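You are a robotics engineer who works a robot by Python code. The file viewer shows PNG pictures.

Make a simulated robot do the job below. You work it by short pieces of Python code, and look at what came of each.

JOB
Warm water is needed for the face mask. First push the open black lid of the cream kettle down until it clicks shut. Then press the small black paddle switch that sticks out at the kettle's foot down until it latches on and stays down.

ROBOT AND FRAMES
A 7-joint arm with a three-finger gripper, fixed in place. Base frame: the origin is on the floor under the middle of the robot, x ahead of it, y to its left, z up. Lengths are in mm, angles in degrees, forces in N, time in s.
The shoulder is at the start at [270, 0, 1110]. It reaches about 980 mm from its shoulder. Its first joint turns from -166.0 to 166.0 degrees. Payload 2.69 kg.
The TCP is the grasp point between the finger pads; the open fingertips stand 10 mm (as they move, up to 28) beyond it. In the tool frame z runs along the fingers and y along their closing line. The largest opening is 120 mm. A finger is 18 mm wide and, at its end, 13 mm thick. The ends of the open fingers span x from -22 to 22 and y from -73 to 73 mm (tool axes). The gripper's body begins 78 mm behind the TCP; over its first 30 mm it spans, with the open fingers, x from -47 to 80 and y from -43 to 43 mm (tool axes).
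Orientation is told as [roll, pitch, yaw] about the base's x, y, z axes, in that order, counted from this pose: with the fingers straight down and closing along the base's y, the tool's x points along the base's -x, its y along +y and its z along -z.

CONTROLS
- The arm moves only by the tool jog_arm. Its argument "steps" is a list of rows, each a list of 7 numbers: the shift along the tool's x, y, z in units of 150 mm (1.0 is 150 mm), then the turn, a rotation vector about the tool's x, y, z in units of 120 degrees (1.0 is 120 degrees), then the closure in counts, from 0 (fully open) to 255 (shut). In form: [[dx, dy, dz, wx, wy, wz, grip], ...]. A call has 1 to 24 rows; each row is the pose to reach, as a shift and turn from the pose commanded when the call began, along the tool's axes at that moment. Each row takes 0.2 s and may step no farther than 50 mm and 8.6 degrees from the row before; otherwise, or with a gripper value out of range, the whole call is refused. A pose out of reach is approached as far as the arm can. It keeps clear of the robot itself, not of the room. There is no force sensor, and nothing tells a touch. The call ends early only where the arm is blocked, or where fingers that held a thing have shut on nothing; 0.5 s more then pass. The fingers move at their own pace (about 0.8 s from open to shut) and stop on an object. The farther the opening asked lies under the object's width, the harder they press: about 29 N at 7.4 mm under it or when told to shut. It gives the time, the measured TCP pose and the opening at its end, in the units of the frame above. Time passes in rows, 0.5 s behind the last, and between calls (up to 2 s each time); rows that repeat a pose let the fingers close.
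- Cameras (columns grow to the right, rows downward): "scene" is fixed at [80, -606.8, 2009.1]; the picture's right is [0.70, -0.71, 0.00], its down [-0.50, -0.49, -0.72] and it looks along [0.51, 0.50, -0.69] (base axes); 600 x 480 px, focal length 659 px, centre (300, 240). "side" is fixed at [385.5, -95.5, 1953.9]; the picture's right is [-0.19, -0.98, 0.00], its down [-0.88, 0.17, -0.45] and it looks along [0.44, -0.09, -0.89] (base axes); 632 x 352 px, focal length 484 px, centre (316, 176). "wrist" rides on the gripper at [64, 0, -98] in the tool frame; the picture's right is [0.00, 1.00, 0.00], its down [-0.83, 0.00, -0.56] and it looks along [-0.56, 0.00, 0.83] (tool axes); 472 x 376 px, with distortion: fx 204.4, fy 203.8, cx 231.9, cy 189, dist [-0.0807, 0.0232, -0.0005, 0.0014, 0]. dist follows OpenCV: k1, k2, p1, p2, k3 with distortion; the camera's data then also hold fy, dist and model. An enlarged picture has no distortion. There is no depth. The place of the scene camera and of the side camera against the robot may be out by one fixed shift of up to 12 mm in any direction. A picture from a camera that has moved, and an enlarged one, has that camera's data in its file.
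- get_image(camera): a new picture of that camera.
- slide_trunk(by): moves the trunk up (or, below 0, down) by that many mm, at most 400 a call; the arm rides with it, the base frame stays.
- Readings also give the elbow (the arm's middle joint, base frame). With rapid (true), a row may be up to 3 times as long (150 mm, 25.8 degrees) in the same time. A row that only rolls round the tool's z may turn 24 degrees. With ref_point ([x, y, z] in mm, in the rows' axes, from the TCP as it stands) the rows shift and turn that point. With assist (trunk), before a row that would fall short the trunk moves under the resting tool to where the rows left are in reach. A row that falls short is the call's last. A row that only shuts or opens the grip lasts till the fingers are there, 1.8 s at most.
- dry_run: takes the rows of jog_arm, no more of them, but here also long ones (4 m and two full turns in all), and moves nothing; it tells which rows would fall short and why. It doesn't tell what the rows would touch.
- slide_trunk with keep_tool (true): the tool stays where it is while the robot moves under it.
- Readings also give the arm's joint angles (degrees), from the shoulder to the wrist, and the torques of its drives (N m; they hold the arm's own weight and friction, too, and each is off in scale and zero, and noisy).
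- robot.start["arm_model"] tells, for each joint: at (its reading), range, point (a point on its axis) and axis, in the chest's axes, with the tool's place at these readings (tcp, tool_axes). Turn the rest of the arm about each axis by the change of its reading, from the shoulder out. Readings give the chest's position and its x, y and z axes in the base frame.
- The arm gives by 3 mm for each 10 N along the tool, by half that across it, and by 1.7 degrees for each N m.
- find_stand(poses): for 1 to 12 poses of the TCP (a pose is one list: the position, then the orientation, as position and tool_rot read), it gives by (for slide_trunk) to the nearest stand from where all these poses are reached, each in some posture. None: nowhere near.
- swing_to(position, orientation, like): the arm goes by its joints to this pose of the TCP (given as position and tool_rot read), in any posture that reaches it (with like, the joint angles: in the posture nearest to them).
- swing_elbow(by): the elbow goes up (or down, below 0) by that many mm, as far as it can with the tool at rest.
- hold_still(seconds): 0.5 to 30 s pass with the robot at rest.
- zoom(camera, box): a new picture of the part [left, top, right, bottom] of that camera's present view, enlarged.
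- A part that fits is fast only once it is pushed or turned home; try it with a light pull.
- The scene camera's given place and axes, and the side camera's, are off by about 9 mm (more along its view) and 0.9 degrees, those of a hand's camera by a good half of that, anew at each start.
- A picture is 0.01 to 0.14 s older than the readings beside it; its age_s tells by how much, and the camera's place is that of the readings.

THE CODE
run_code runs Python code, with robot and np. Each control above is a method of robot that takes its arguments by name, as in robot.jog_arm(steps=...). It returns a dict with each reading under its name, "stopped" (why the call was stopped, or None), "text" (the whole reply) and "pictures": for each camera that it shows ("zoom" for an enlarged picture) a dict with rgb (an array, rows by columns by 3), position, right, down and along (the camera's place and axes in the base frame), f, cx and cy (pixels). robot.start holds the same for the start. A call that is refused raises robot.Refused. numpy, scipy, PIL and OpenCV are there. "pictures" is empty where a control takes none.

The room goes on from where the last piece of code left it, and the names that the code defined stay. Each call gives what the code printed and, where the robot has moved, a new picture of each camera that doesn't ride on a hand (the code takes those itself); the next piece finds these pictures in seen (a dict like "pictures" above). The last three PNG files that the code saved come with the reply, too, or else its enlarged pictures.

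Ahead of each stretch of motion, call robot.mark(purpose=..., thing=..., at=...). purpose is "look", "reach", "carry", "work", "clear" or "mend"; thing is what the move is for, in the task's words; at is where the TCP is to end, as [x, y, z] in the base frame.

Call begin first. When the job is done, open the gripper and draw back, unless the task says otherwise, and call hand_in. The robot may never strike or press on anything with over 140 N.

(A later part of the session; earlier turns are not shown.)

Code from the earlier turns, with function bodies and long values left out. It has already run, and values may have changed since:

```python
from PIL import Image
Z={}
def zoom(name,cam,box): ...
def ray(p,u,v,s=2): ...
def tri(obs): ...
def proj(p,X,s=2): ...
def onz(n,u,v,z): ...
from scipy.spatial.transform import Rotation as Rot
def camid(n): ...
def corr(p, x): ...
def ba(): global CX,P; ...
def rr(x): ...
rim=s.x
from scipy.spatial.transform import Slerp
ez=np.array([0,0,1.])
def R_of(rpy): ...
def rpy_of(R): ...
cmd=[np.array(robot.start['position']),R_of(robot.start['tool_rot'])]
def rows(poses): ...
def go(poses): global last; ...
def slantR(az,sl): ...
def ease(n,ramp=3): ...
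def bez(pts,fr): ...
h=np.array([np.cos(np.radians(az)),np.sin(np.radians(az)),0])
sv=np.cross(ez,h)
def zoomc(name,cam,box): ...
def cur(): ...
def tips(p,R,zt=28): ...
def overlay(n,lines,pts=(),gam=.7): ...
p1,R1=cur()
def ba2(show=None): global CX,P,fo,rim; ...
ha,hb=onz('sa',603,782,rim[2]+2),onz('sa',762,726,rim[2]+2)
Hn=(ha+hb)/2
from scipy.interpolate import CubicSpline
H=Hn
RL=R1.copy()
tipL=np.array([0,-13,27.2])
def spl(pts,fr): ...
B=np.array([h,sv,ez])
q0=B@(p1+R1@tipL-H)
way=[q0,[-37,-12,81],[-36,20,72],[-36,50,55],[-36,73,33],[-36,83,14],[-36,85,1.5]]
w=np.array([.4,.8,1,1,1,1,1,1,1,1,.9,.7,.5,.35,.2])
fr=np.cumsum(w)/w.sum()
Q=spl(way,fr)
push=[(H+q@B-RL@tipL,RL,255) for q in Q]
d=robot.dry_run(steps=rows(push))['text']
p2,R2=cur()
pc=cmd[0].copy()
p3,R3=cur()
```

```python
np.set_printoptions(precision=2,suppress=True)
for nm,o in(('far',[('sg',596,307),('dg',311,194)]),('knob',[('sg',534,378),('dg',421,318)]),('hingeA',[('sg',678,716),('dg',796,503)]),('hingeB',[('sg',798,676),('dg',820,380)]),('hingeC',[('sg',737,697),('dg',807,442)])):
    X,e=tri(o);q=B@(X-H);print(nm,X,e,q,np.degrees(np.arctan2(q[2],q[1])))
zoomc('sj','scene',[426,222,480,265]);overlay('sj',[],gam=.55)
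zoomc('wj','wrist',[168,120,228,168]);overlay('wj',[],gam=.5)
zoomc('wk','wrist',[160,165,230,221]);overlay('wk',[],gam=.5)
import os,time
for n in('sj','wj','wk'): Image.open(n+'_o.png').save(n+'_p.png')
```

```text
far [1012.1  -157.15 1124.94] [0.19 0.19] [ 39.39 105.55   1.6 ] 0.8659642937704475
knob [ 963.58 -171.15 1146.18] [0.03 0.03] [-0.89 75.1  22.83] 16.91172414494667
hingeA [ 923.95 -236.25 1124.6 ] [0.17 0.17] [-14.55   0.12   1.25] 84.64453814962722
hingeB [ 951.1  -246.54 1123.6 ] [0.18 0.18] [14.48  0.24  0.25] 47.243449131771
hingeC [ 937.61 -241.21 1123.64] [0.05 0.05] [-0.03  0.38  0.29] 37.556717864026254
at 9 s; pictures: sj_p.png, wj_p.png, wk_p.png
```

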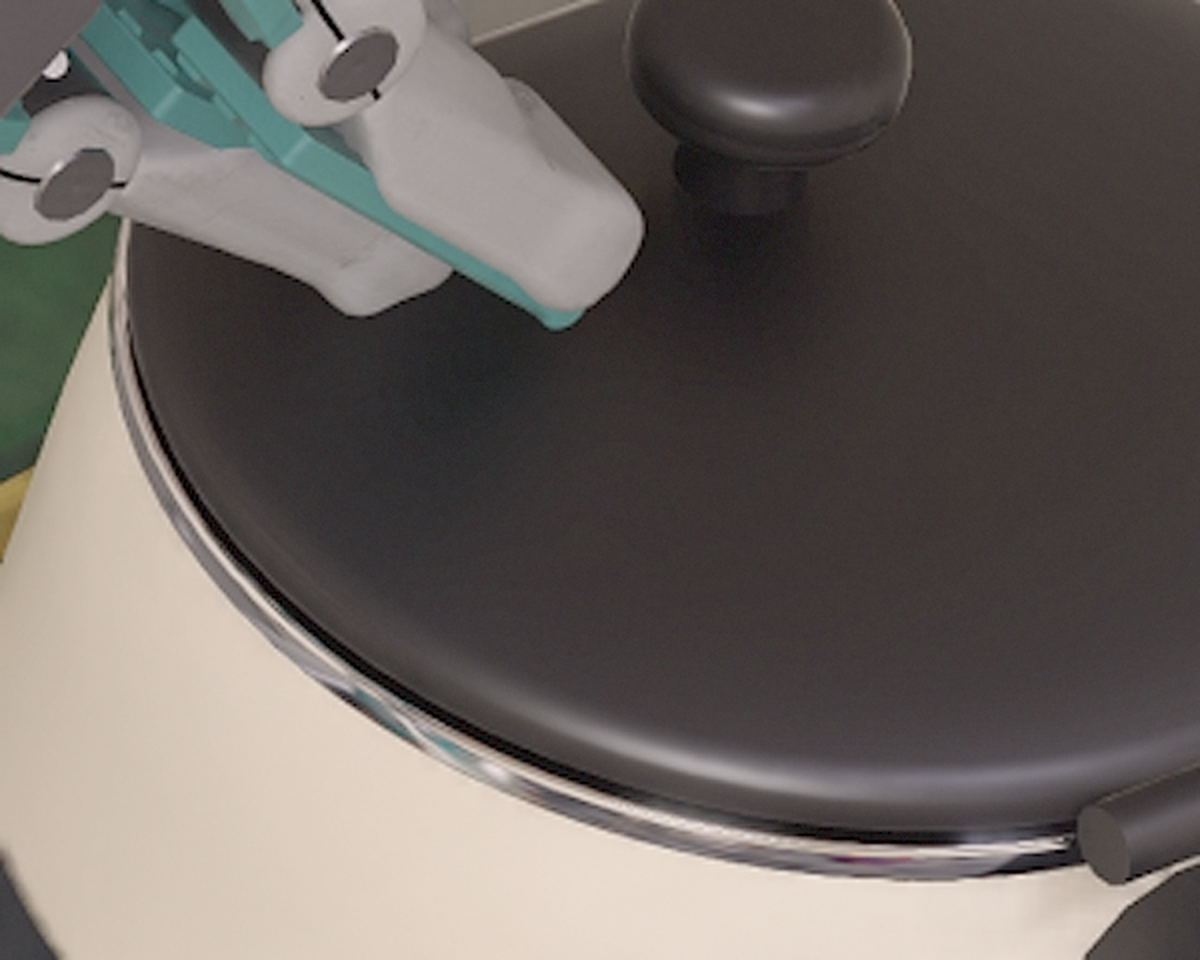

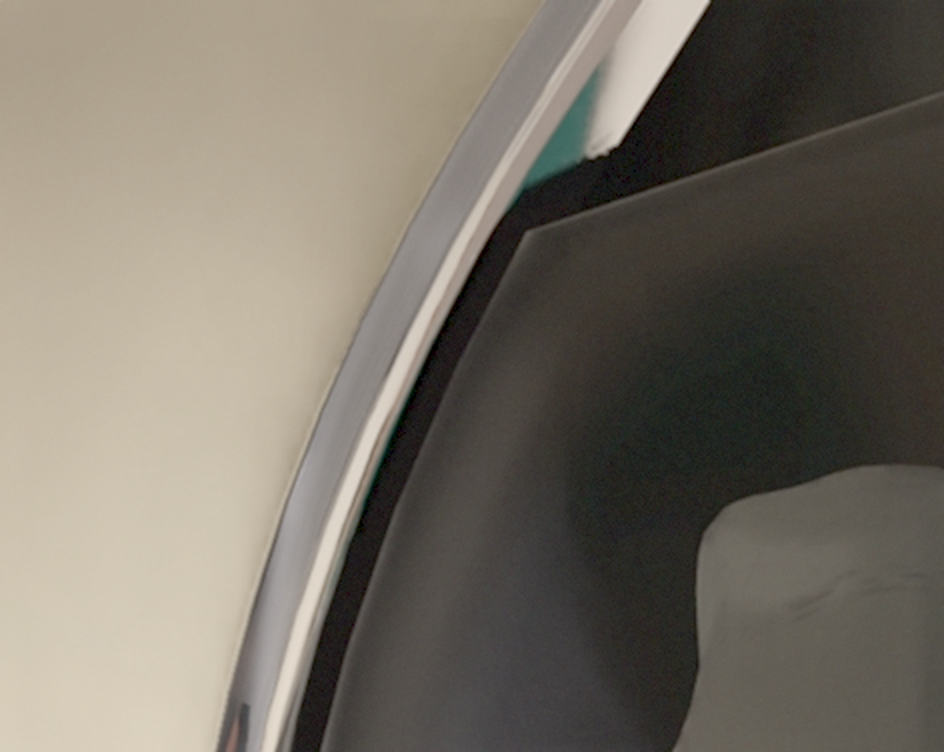

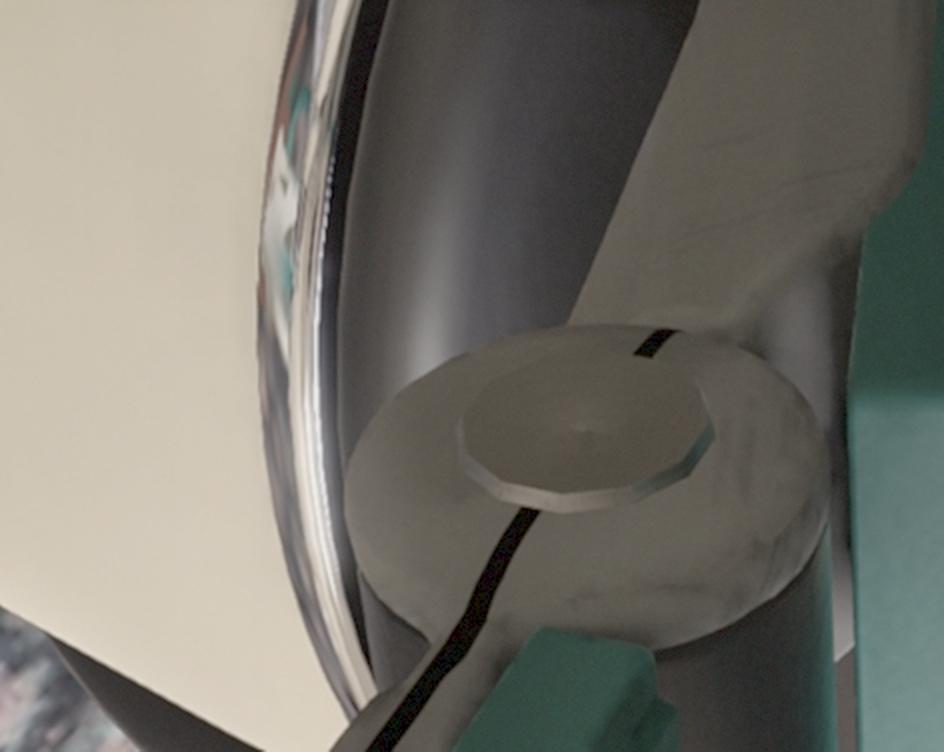

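```python
np.set_printoptions(precision=1,suppress=True)
pc_=np.mean([P[k] for k in('pad_tip_R','pad_tip_L','pad_in_R','pad_in_L')],0)
K=np.array([*rim[:2],0]);ur=pc_-K;ur[2]=0;print(pc_,np.linalg.norm(ur));ur/=np.linalg.norm(ur)
azp=np.degrees(np.arctan2(-ur[1],-ur[0]));RP=slantR(azp,20)
T=K+116*ur+ez*949.5
t0=cmd[0]+RL@tipL
n=16;fr=ease(n,4)
tp=bez([t0,t0+75*ez+25*ur,K+140*ur+1190*ez,K+118*ur+1060*ez,T+18*ez],fr)
sl=Slerp([0,1],Rot.from_matrix([RL,RP]))
f2=np.clip((fr-.03)/.9,0,1);f2=f2*f2*(3-2*f2)
topad=[(p-sl(f).as_matrix()@tipL,sl(f).as_matrix(),255) for p,f in zip(tp,f2)]
def box(x,y,z): return np.stack(np.meshgrid(*[np.linspace(*a,9) for a in(x,y,z)]),-1).reshape(-1,3)
G=np.vstack([box((-9,9),(-13,0),(0,27)),box((-22,22),(0,13),(0,27)),box((-24,24),(-28,28),(-78,-8)),box((-28,28),(-60,60),(-125,-75)),box((-50,82),(-22,22),(-125,-75)),box((-45,45),(-45,45),(-280,-120))])
for p,R,g in topad:
    W=p+G@R.T;r=np.linalg.norm(W[:,:2]-K[:2],axis=1)
    dk=np.maximum(r-np.interp(W[:,2],[945,1121],[78,60]),W[:,2]-1127).min()
    dn=(np.linalg.norm(W-[963.6,-171,1146],axis=1)-12).min()
    dm=np.maximum(np.linalg.norm(W[:,:2]-P['mug'][:2],axis=1)-42,W[:,2]-1005).min()
    print(p+R@tipL,'kettle %.0f knob %.0f mug %.0f'%(dk,dn,dm))
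print(robot.dry_run(steps=rows(topad+[(topad[-1][0]-35*ez,RP,255)]))['text'])
```

```text
[ 848.1 -202.6  948.8] 112.20094962027801
[ 933.2 -149.6 1125.2] kettle -2 knob 7 mug 133
[ 929.4 -150.6 1134. ] kettle 7 knob 11 mug 142
[ 921.2 -153.6 1147. ] kettle 20 knob 23 mug 149
[ 905.9 -160.6 1160.4] kettle 33 knob 40 mug 155
[ 885.3 -171.6 1164.7] kettle 38 knob 55 mug 160
[ 866.7 -182.6 1154.8] kettle 29 knob 65 mug 150
[ 854.5 -190.7 1135.9] kettle 23 knob 73 mug 131
[ 847.4 -196.1 1113.6] kettle 28 knob 83 mug 108
[ 843.6 -199.5 1090. ] kettle 30 knob 89 mug 87
[ 842.  -201.6 1066.1] kettle 30 knob 94 mug 79
[ 841.8 -202.7 1042.1] kettle 27 knob 87 mug 63
[ 842.4 -203.2 1018. ] kettle 24 knob 81 mug 53
[ 843.3 -203.3  996.4] kettle 21 knob 83 mug 49
[ 844.  -203.3  980.7] kettle 19 knob 87 mug 45
[ 844.3 -203.2  971.1] kettle 17 knob 90 mug 43
[ 844.4 -203.2  967.5] kettle 17 knob 92 mug 42
every row is in reach
at 9 s; pictures: scene, side
```

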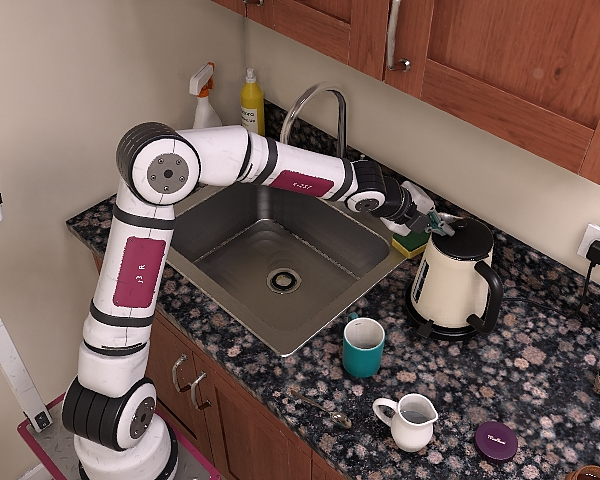

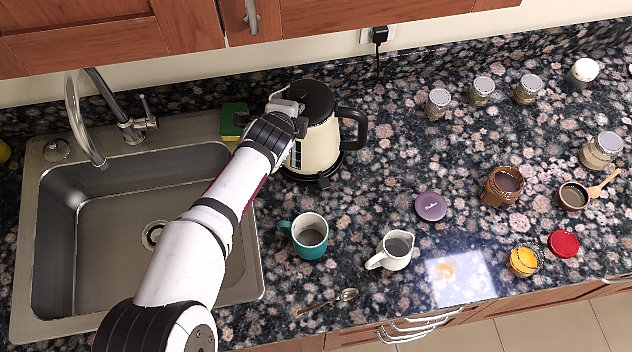

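```python
robot.mark(purpose='reach',thing='small black paddle switch',at=[float(v) for v in topad[-1][0]])
go(topad)
p4,R4=cur()
zoomc('sk','scene',[405,185,530,285])
zoomc('sl','scene',[385,280,485,360])
zoomc('wl','wrist',[172,110,292,206])
padc=np.array([P[k] for k in('pad_tip_R','pad_tip_L','pad_in_L','pad_in_R','pad_tip_R')])
overlay('sk',[]);overlay('sl',tips(p4,R4,27.3),[T]);overlay('wl',[padc],[T],gam=.55)
```

```text
clock: 12.9
position: [843.9, -203.9, 997.4]
tool_rot: [20.0, -0.2, -80.6]
finger_gap: 0.0
joint angles: [3.1, 36.4, -29.0, 97.0, 44.7, 41.2, 23.7]
joint torques: [0.52, -21.78, -3.7, -7.98, 0.36, -0.28, -0.07]
elbow: [529.3, -33.5, 1404.3]
joints allow a turn about the tool's z of: [160.0, -280.0]
trunk travel left (down, up): [-407.0, 179.0]
chest position: [271.4, 0.7, 1108.6]
chest axes: [[1.0, 0.0, -0.001], [0.0, 1.0, 0.0001], [0.001, -0.0001, 1.0]]
aim [ 847.2 -202.7  997.5] [ 20.    0.  -80.3]
at 13 s; pictures: scene, side, sk_o.png, sl_o.png, wl_o.png
```

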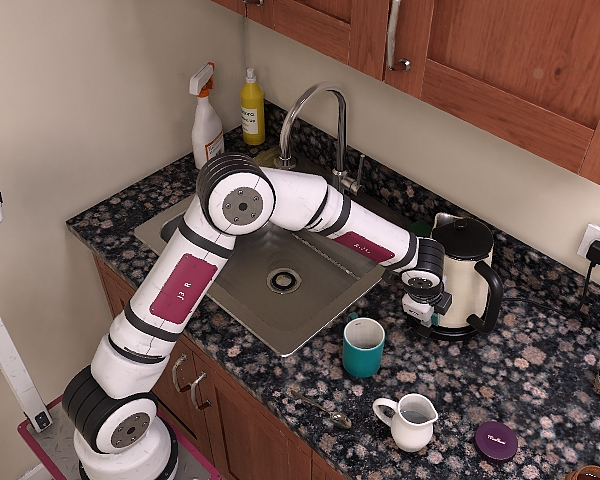

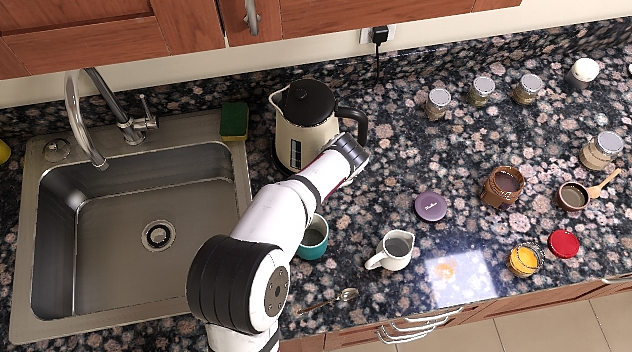

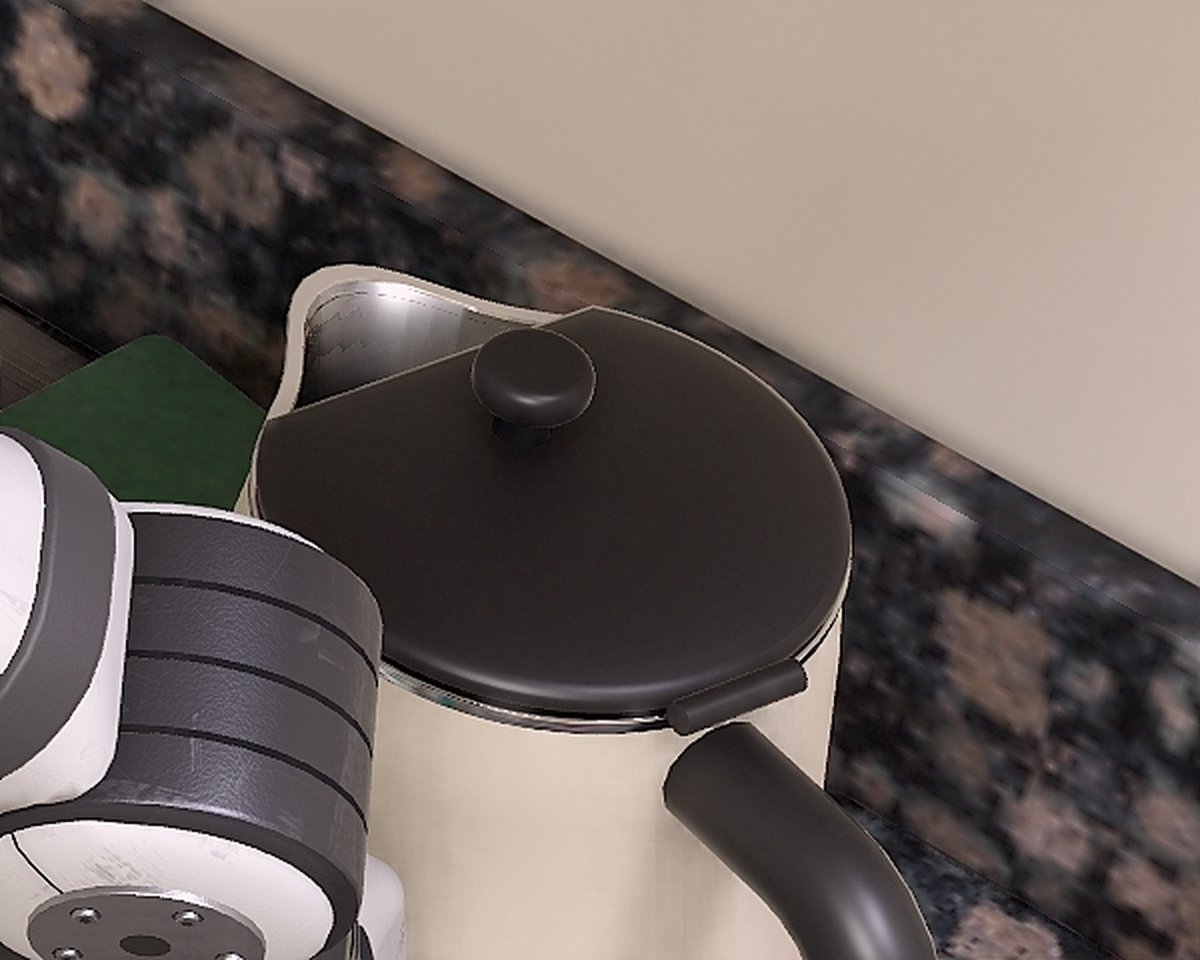

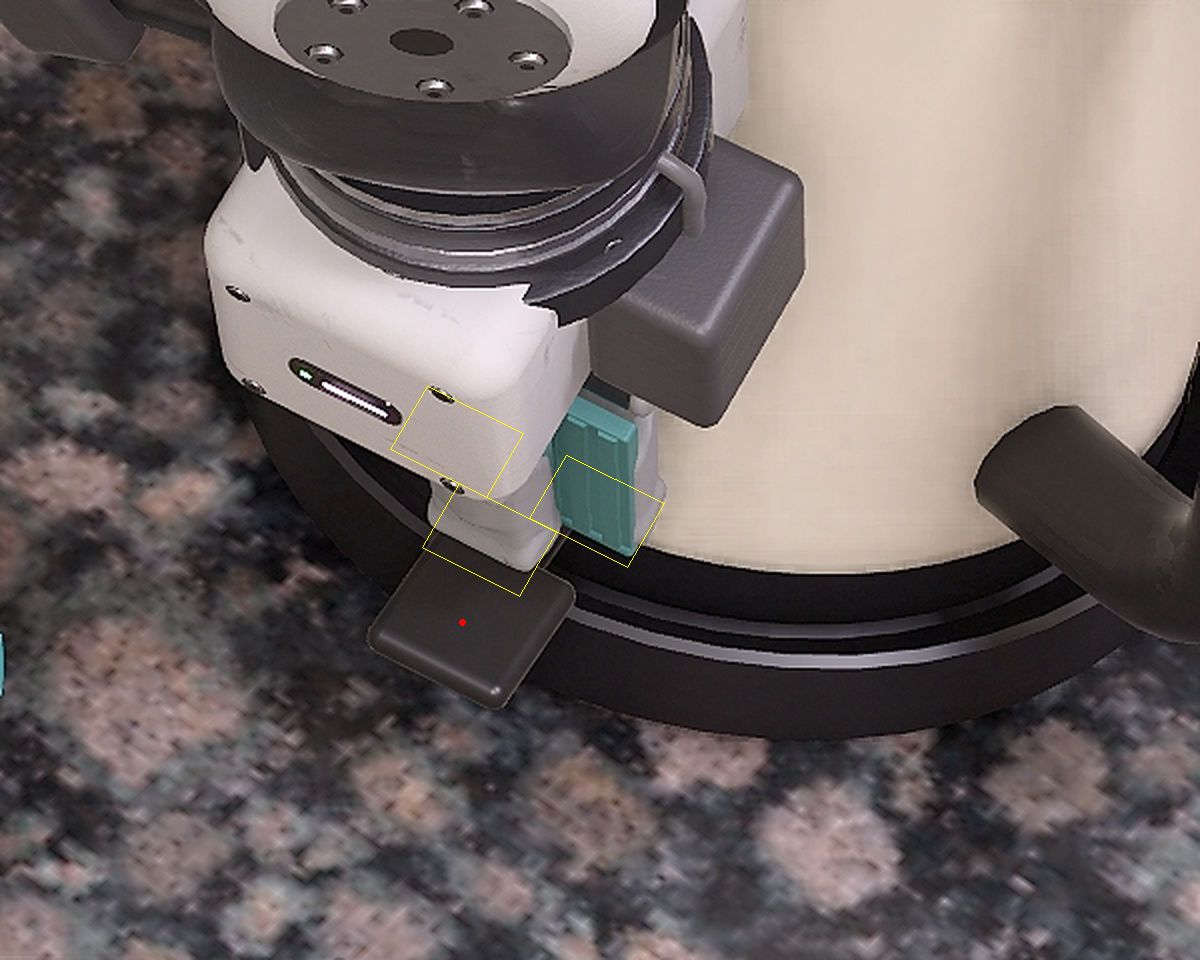

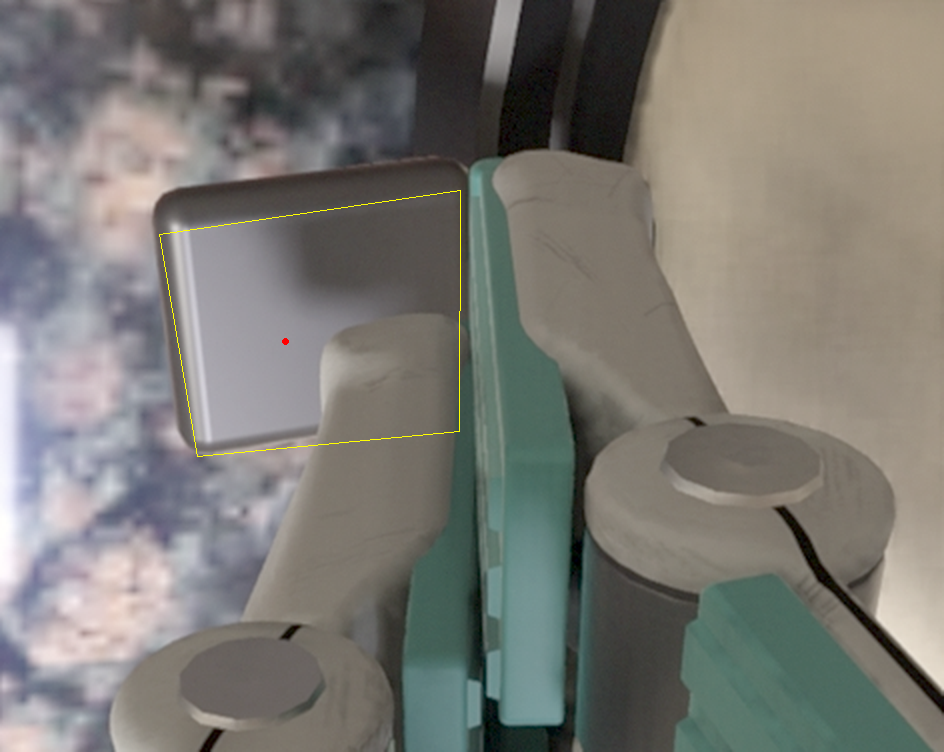

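```python
pa=cmd[0].copy();dv=np.array([0,1.2,-27.5])
robot.mark(purpose='work',thing='small black paddle switch',at=[float(v) for v in p4+dv])
go([(pa+dv*f,RP,255) for f in(.18,.45,.68,.83,.93,1)])
p5,R5=cur()
zoomc('sm','scene',[385,280,485,360])
zoomc('wm','wrist',[172,110,292,206])
overlay('sm',[padc]);overlay('wm',[padc],gam=.55)
def diff(a,b): Image.fromarray(np.clip(128+2*(Z[a]['rgb'].astype(int)-Z[b]['rgb']),0,255).astype(np.uint8)).resize((Z[a]['rgb'].shape[1]*2,Z[a]['rgb'].shape[0]*2)).save('diff.png')
diff('sm','sl')
```

```text
clock: 14.5
position: [845.5, -202.9, 971.0]
tool_rot: [20.1, -0.2, -80.5]
finger_gap: 0.0
joint angles: [4.4, 38.4, -26.9, 97.9, 46.9, 38.3, 21.3]
joint torques: [0.7, -21.58, -3.41, -8.16, 0.34, -0.11, -0.05]
elbow: [538.6, -37.7, 1394.4]
joints allow a turn about the tool's z of: [160.0, -280.0]
trunk travel left (down, up): [-407.0, 179.0]
chest position: [271.4, 0.6, 1108.6]
chest axes: [[1.0, 0.0, -0.001], [0.0, 1.0, 0.0001], [0.001, -0.0001, 1.0]]
aim [ 847.2 -201.5  970. ] [ 20.    0.  -80.3]
at 15 s; pictures: scene, side, sm_o.png, wm_o.png, diff.png
```

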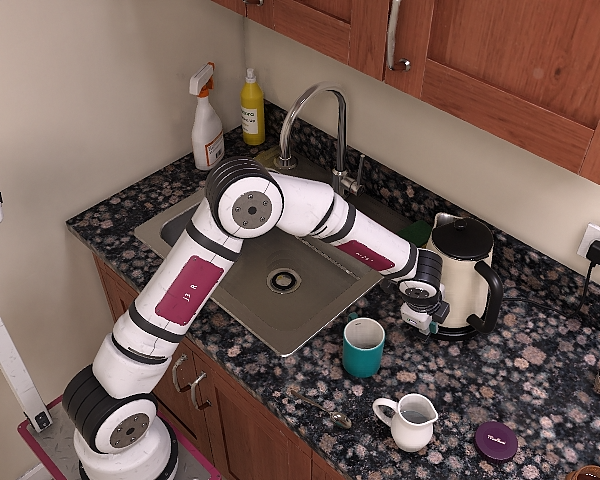

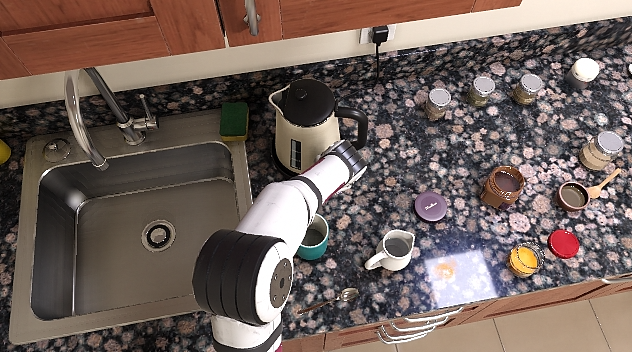

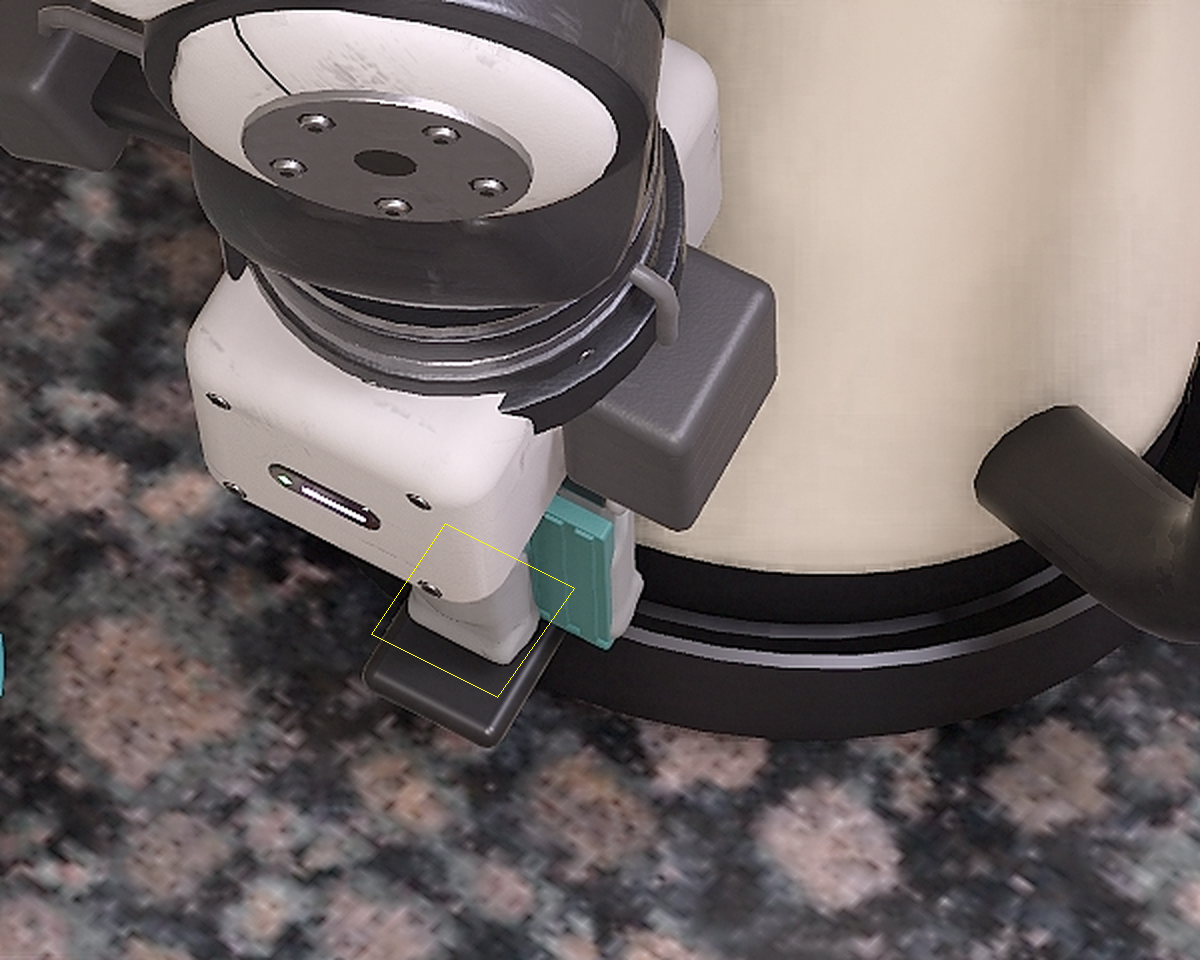

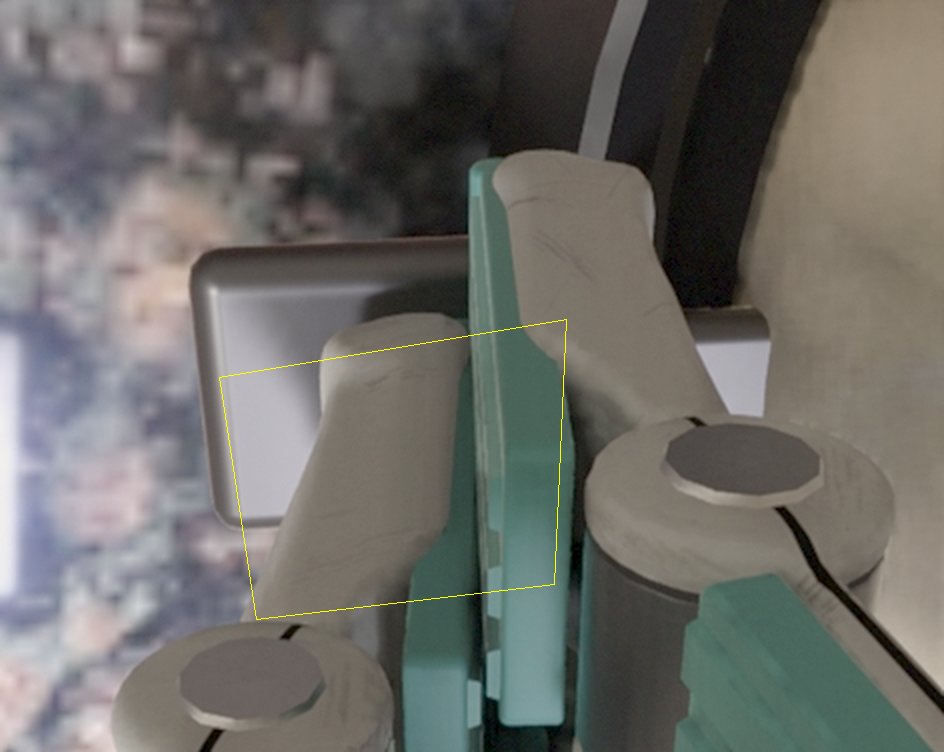

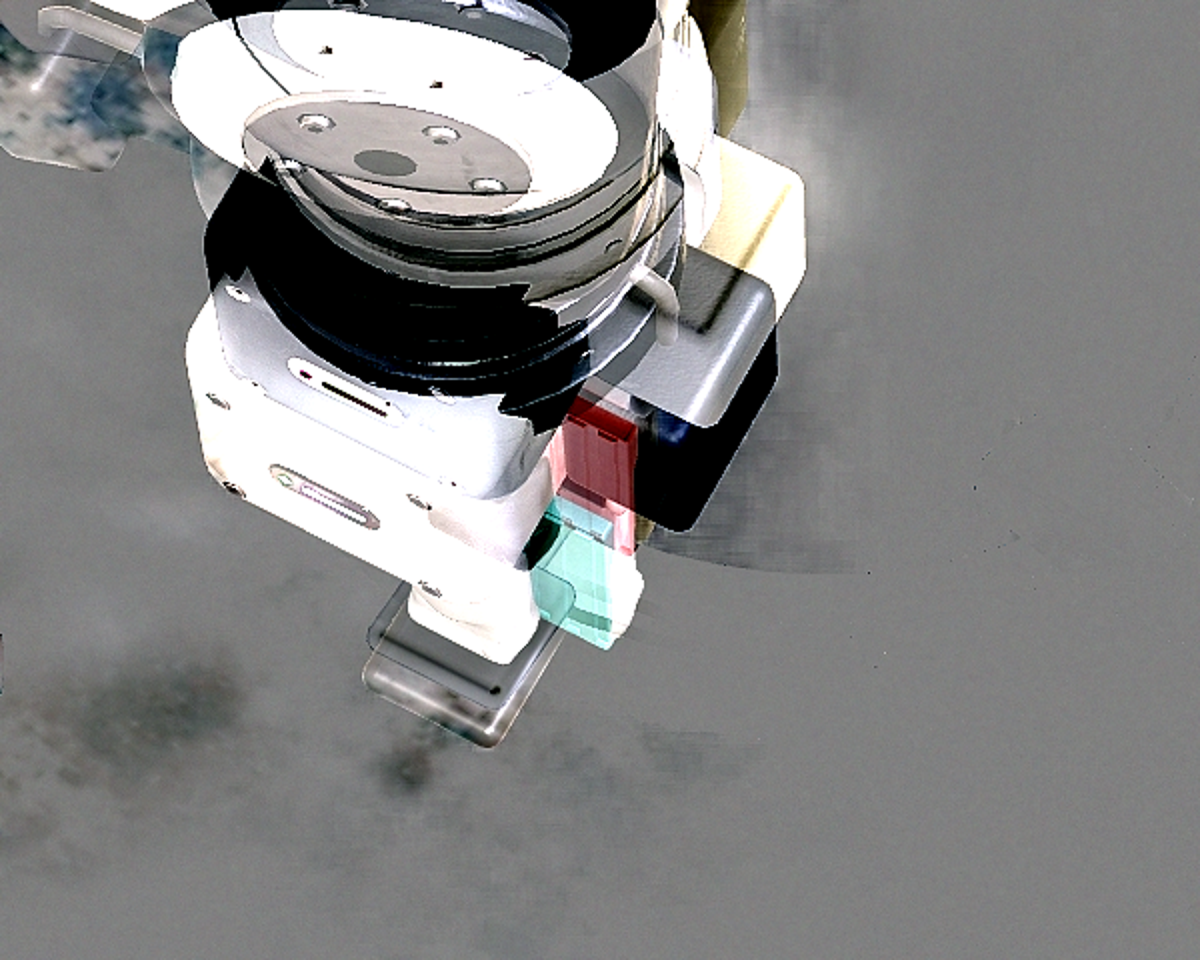

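```python
pa=cmd[0].copy()
robot.mark(purpose='work',thing='small black paddle switch',at=[float(v) for v in p5-4*ez])
go([(pa-2*ez,RP,255),(pa-4*ez,RP,255)])
p6,R6=cur()
zoomc('sn','scene',[385,280,485,360])
zoomc('wn','wrist',[172,110,292,206])
overlay('sn',[padc]);overlay('wn',[padc],gam=.55)
diff('sn','sm')
```

```text
clock: 15.2
position: [845.0, -201.5, 968.3]
tool_rot: [20.1, -0.2, -80.7]
finger_gap: 0.0
joint angles: [3.9, 38.7, -27.8, 98.2, 48.1, 38.5, 20.4]
joint torques: [0.24, -21.65, -3.9, -7.02, 0.13, -0.03, -0.05]
elbow: [540.2, -34.7, 1389.6]
joints allow a turn about the tool's z of: [160.0, -280.0]
trunk travel left (down, up): [-407.0, 179.0]
chest position: [271.5, -0.2, 1106.0]
chest axes: [[1.0, 0.0, -0.001], [0.0, 1.0, 0.0001], [0.001, -0.0001, 1.0]]
aim [ 847.2 -201.5  966. ] [ 20.    0.  -80.3]
at 15 s; pictures: scene, side, sn_o.png, wn_o.png, diff.png
```

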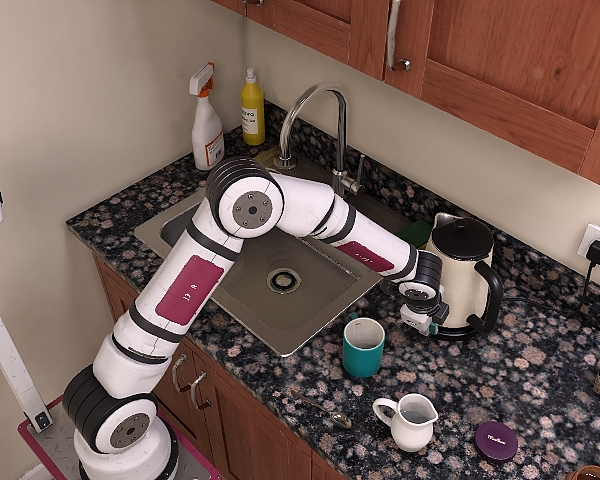

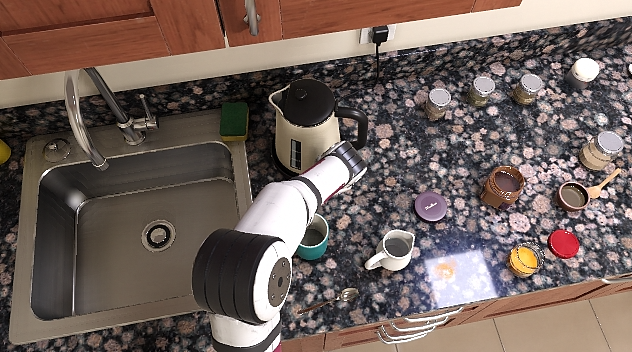

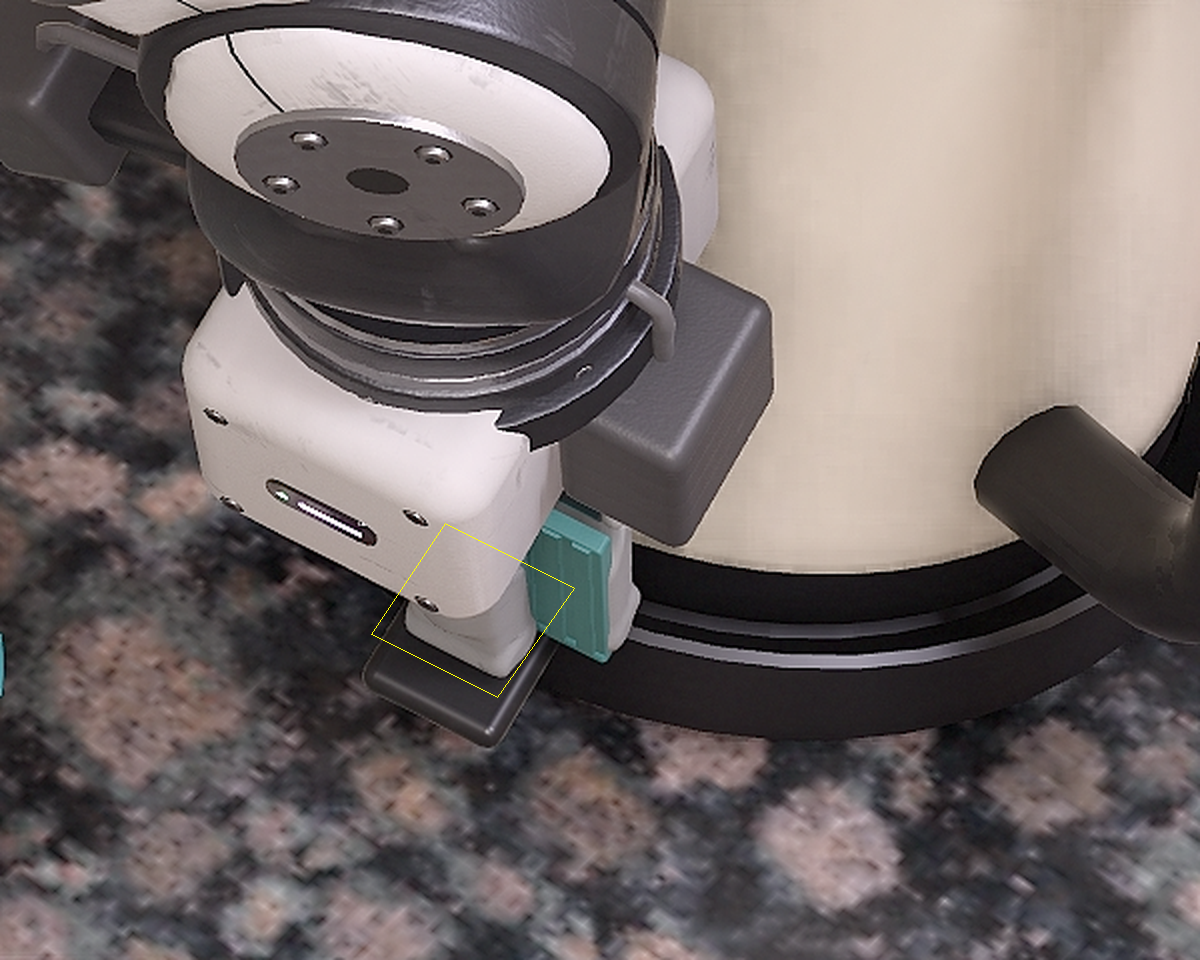

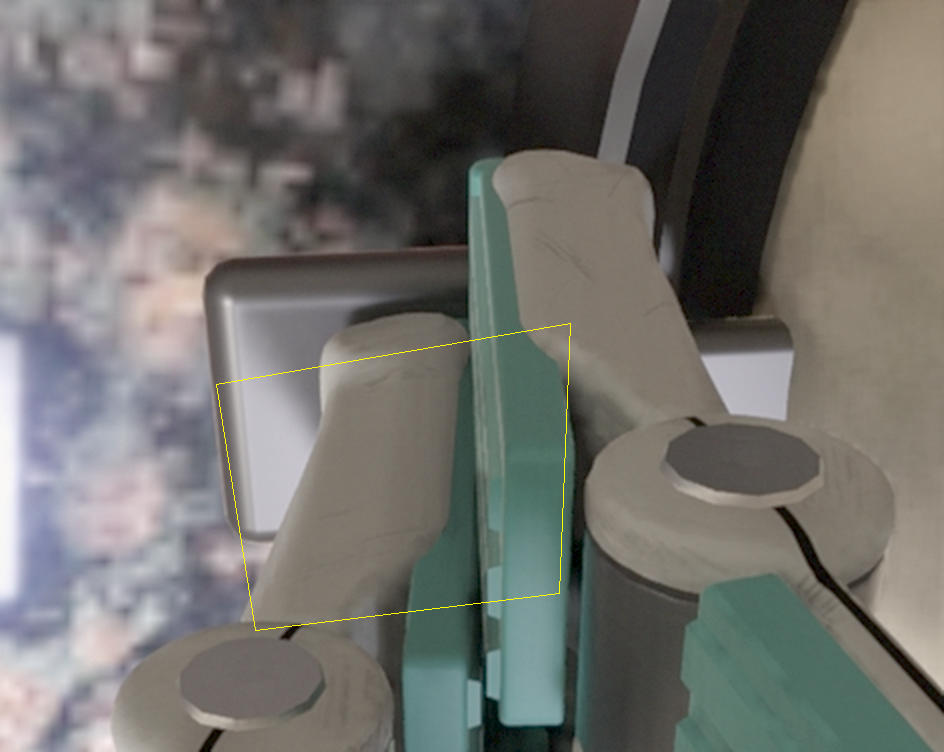

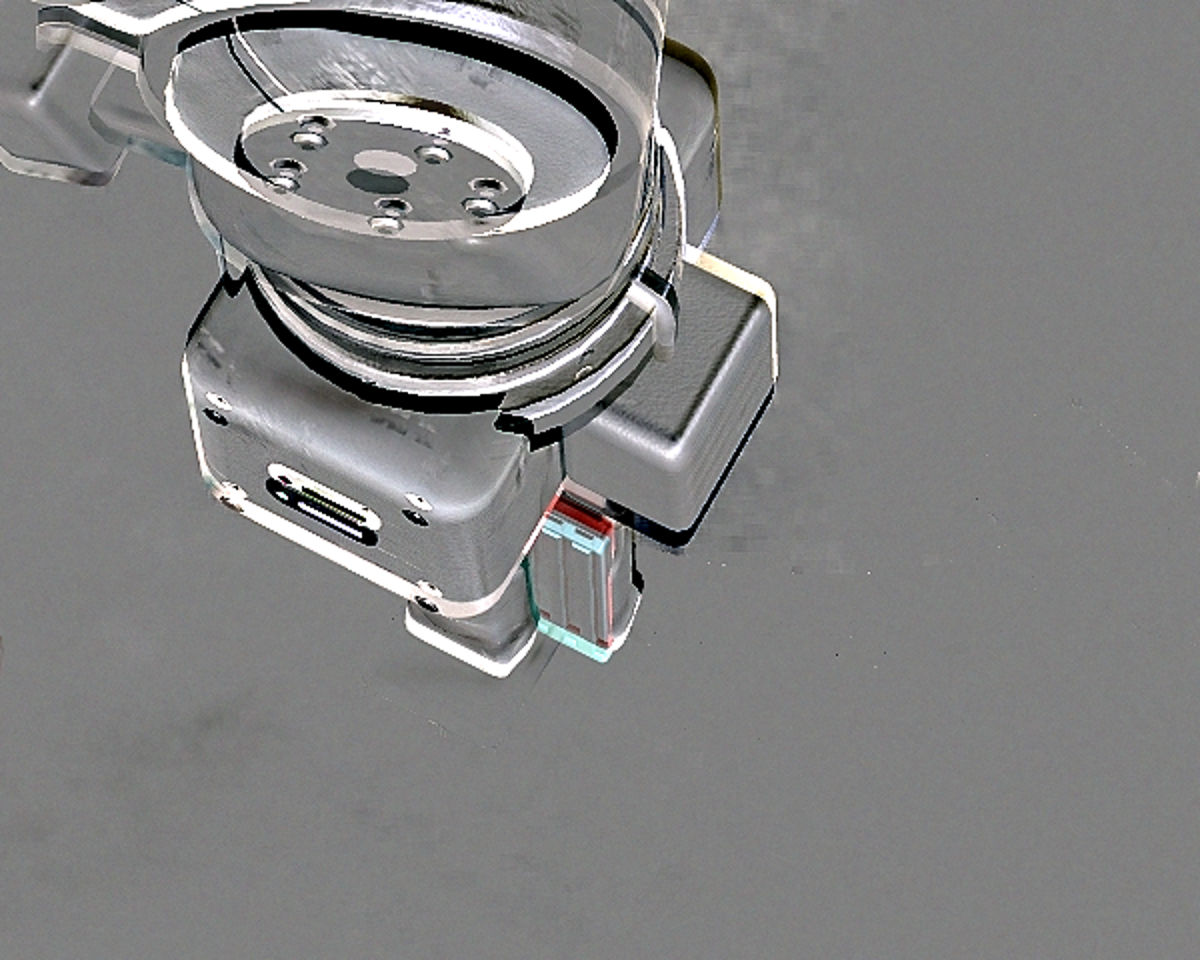

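```python
pa=cmd[0].copy();pe=np.array([715.,-205,1170]);n=11
ps=bez([pa,pa+80*ez+12*ur,pe],ease(n,3))
gs=[255,255,255,255,255,215,160,105,50,0,0]
out=[(p,RP,g) for p,g in zip(ps,gs)]
d=robot.dry_run(steps=rows(out))['text'];assert 'every row is in reach' in d,d
robot.mark(purpose='clear',thing='small black paddle switch',at=[float(v) for v in pe])
go(out)
zoomc('so','scene',[385,280,485,360])
zoomc('sp','scene',[405,185,530,285])
overlay('so',[padc]);overlay('sp',[])
w=robot.get_image(camera='wrist')['pictures']['wrist']
Image.fromarray(w['rgb']).resize((944,752),Image.LANCZOS).save('wend.png')
```

```text
clock: 17.9
position: [713.0, -204.4, 1170.0]
tool_rot: [20.4, 0.0, -80.8]
finger_gap: 120.0
joint angles: [-4.8, 8.8, -40.1, 106.2, 24.4, 54.1, 34.3]
joint torques: [0.57, -11.29, -1.55, -9.78, 0.39, -0.24, -0.04]
elbow: [360.8, -18.2, 1489.8]
joints allow a turn about the tool's z of: [170.0, -210.0]
trunk travel left (down, up): [-407.0, 179.0]
chest position: [271.3, -0.2, 1106.1]
chest axes: [[1.0, 0.0, -0.0008], [0.0, 1.0, 0.0001], [0.0008, -0.0001, 1.0]]
aim [ 715. -205. 1170.] [ 20.    0.  -80.3]
at 18 s; pictures: scene, side, so_o.png, sp_o.png, wend.png
```

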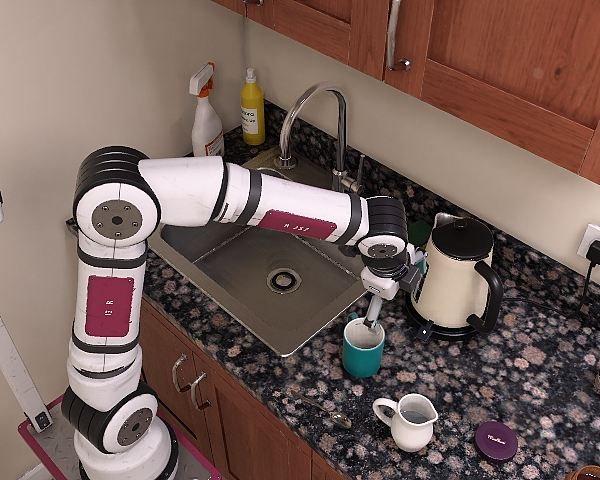

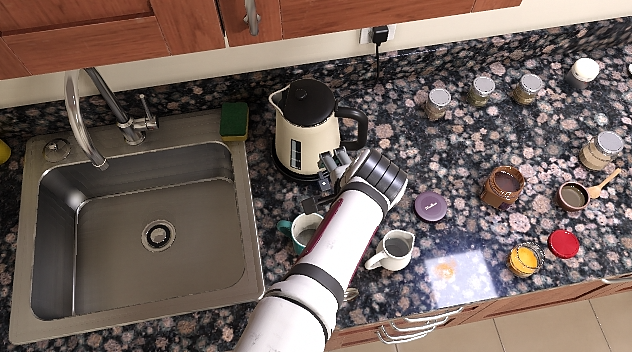

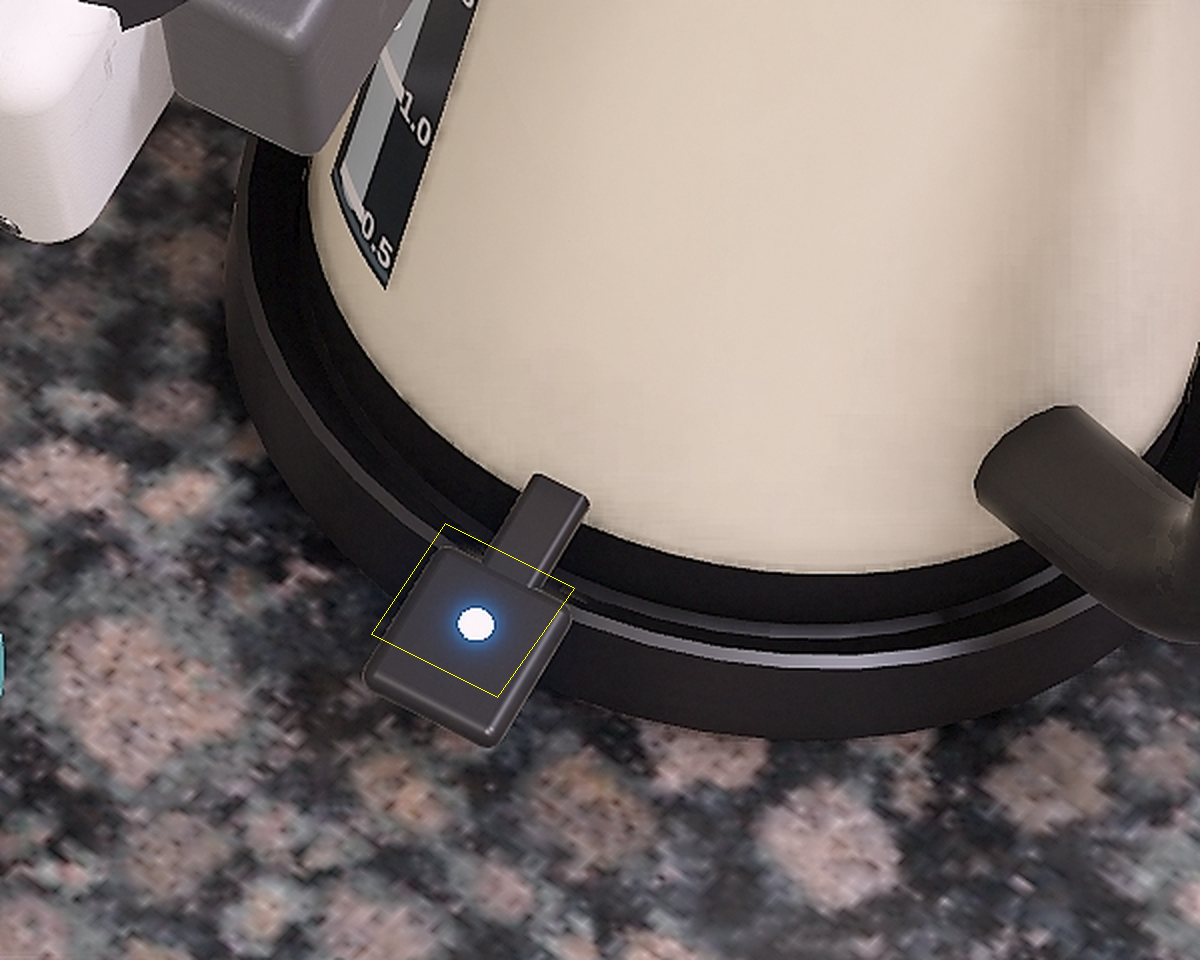

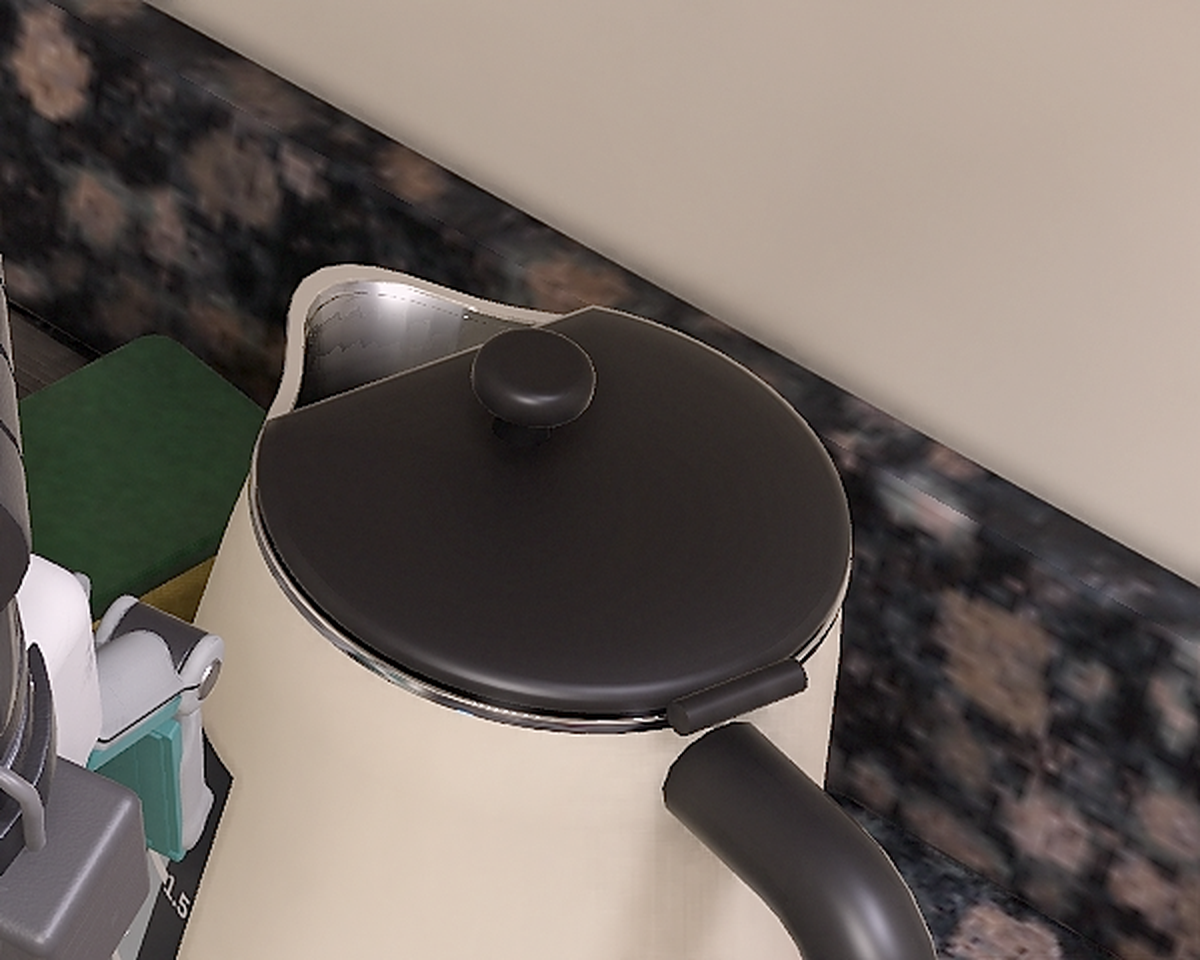

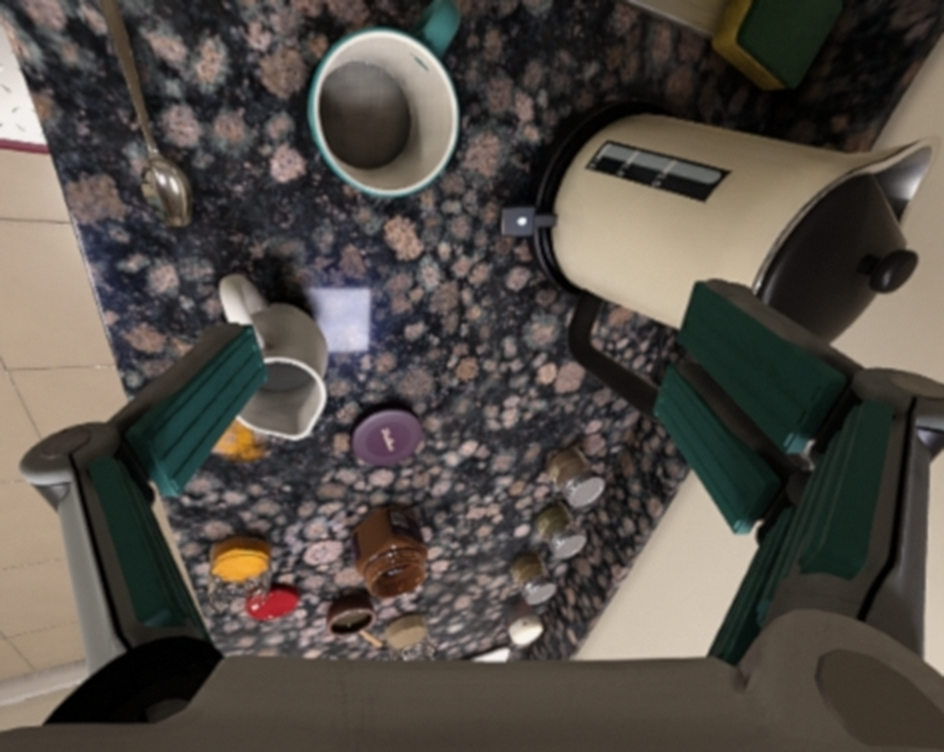

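Request:
hand_in()

```text
Handed in.
```

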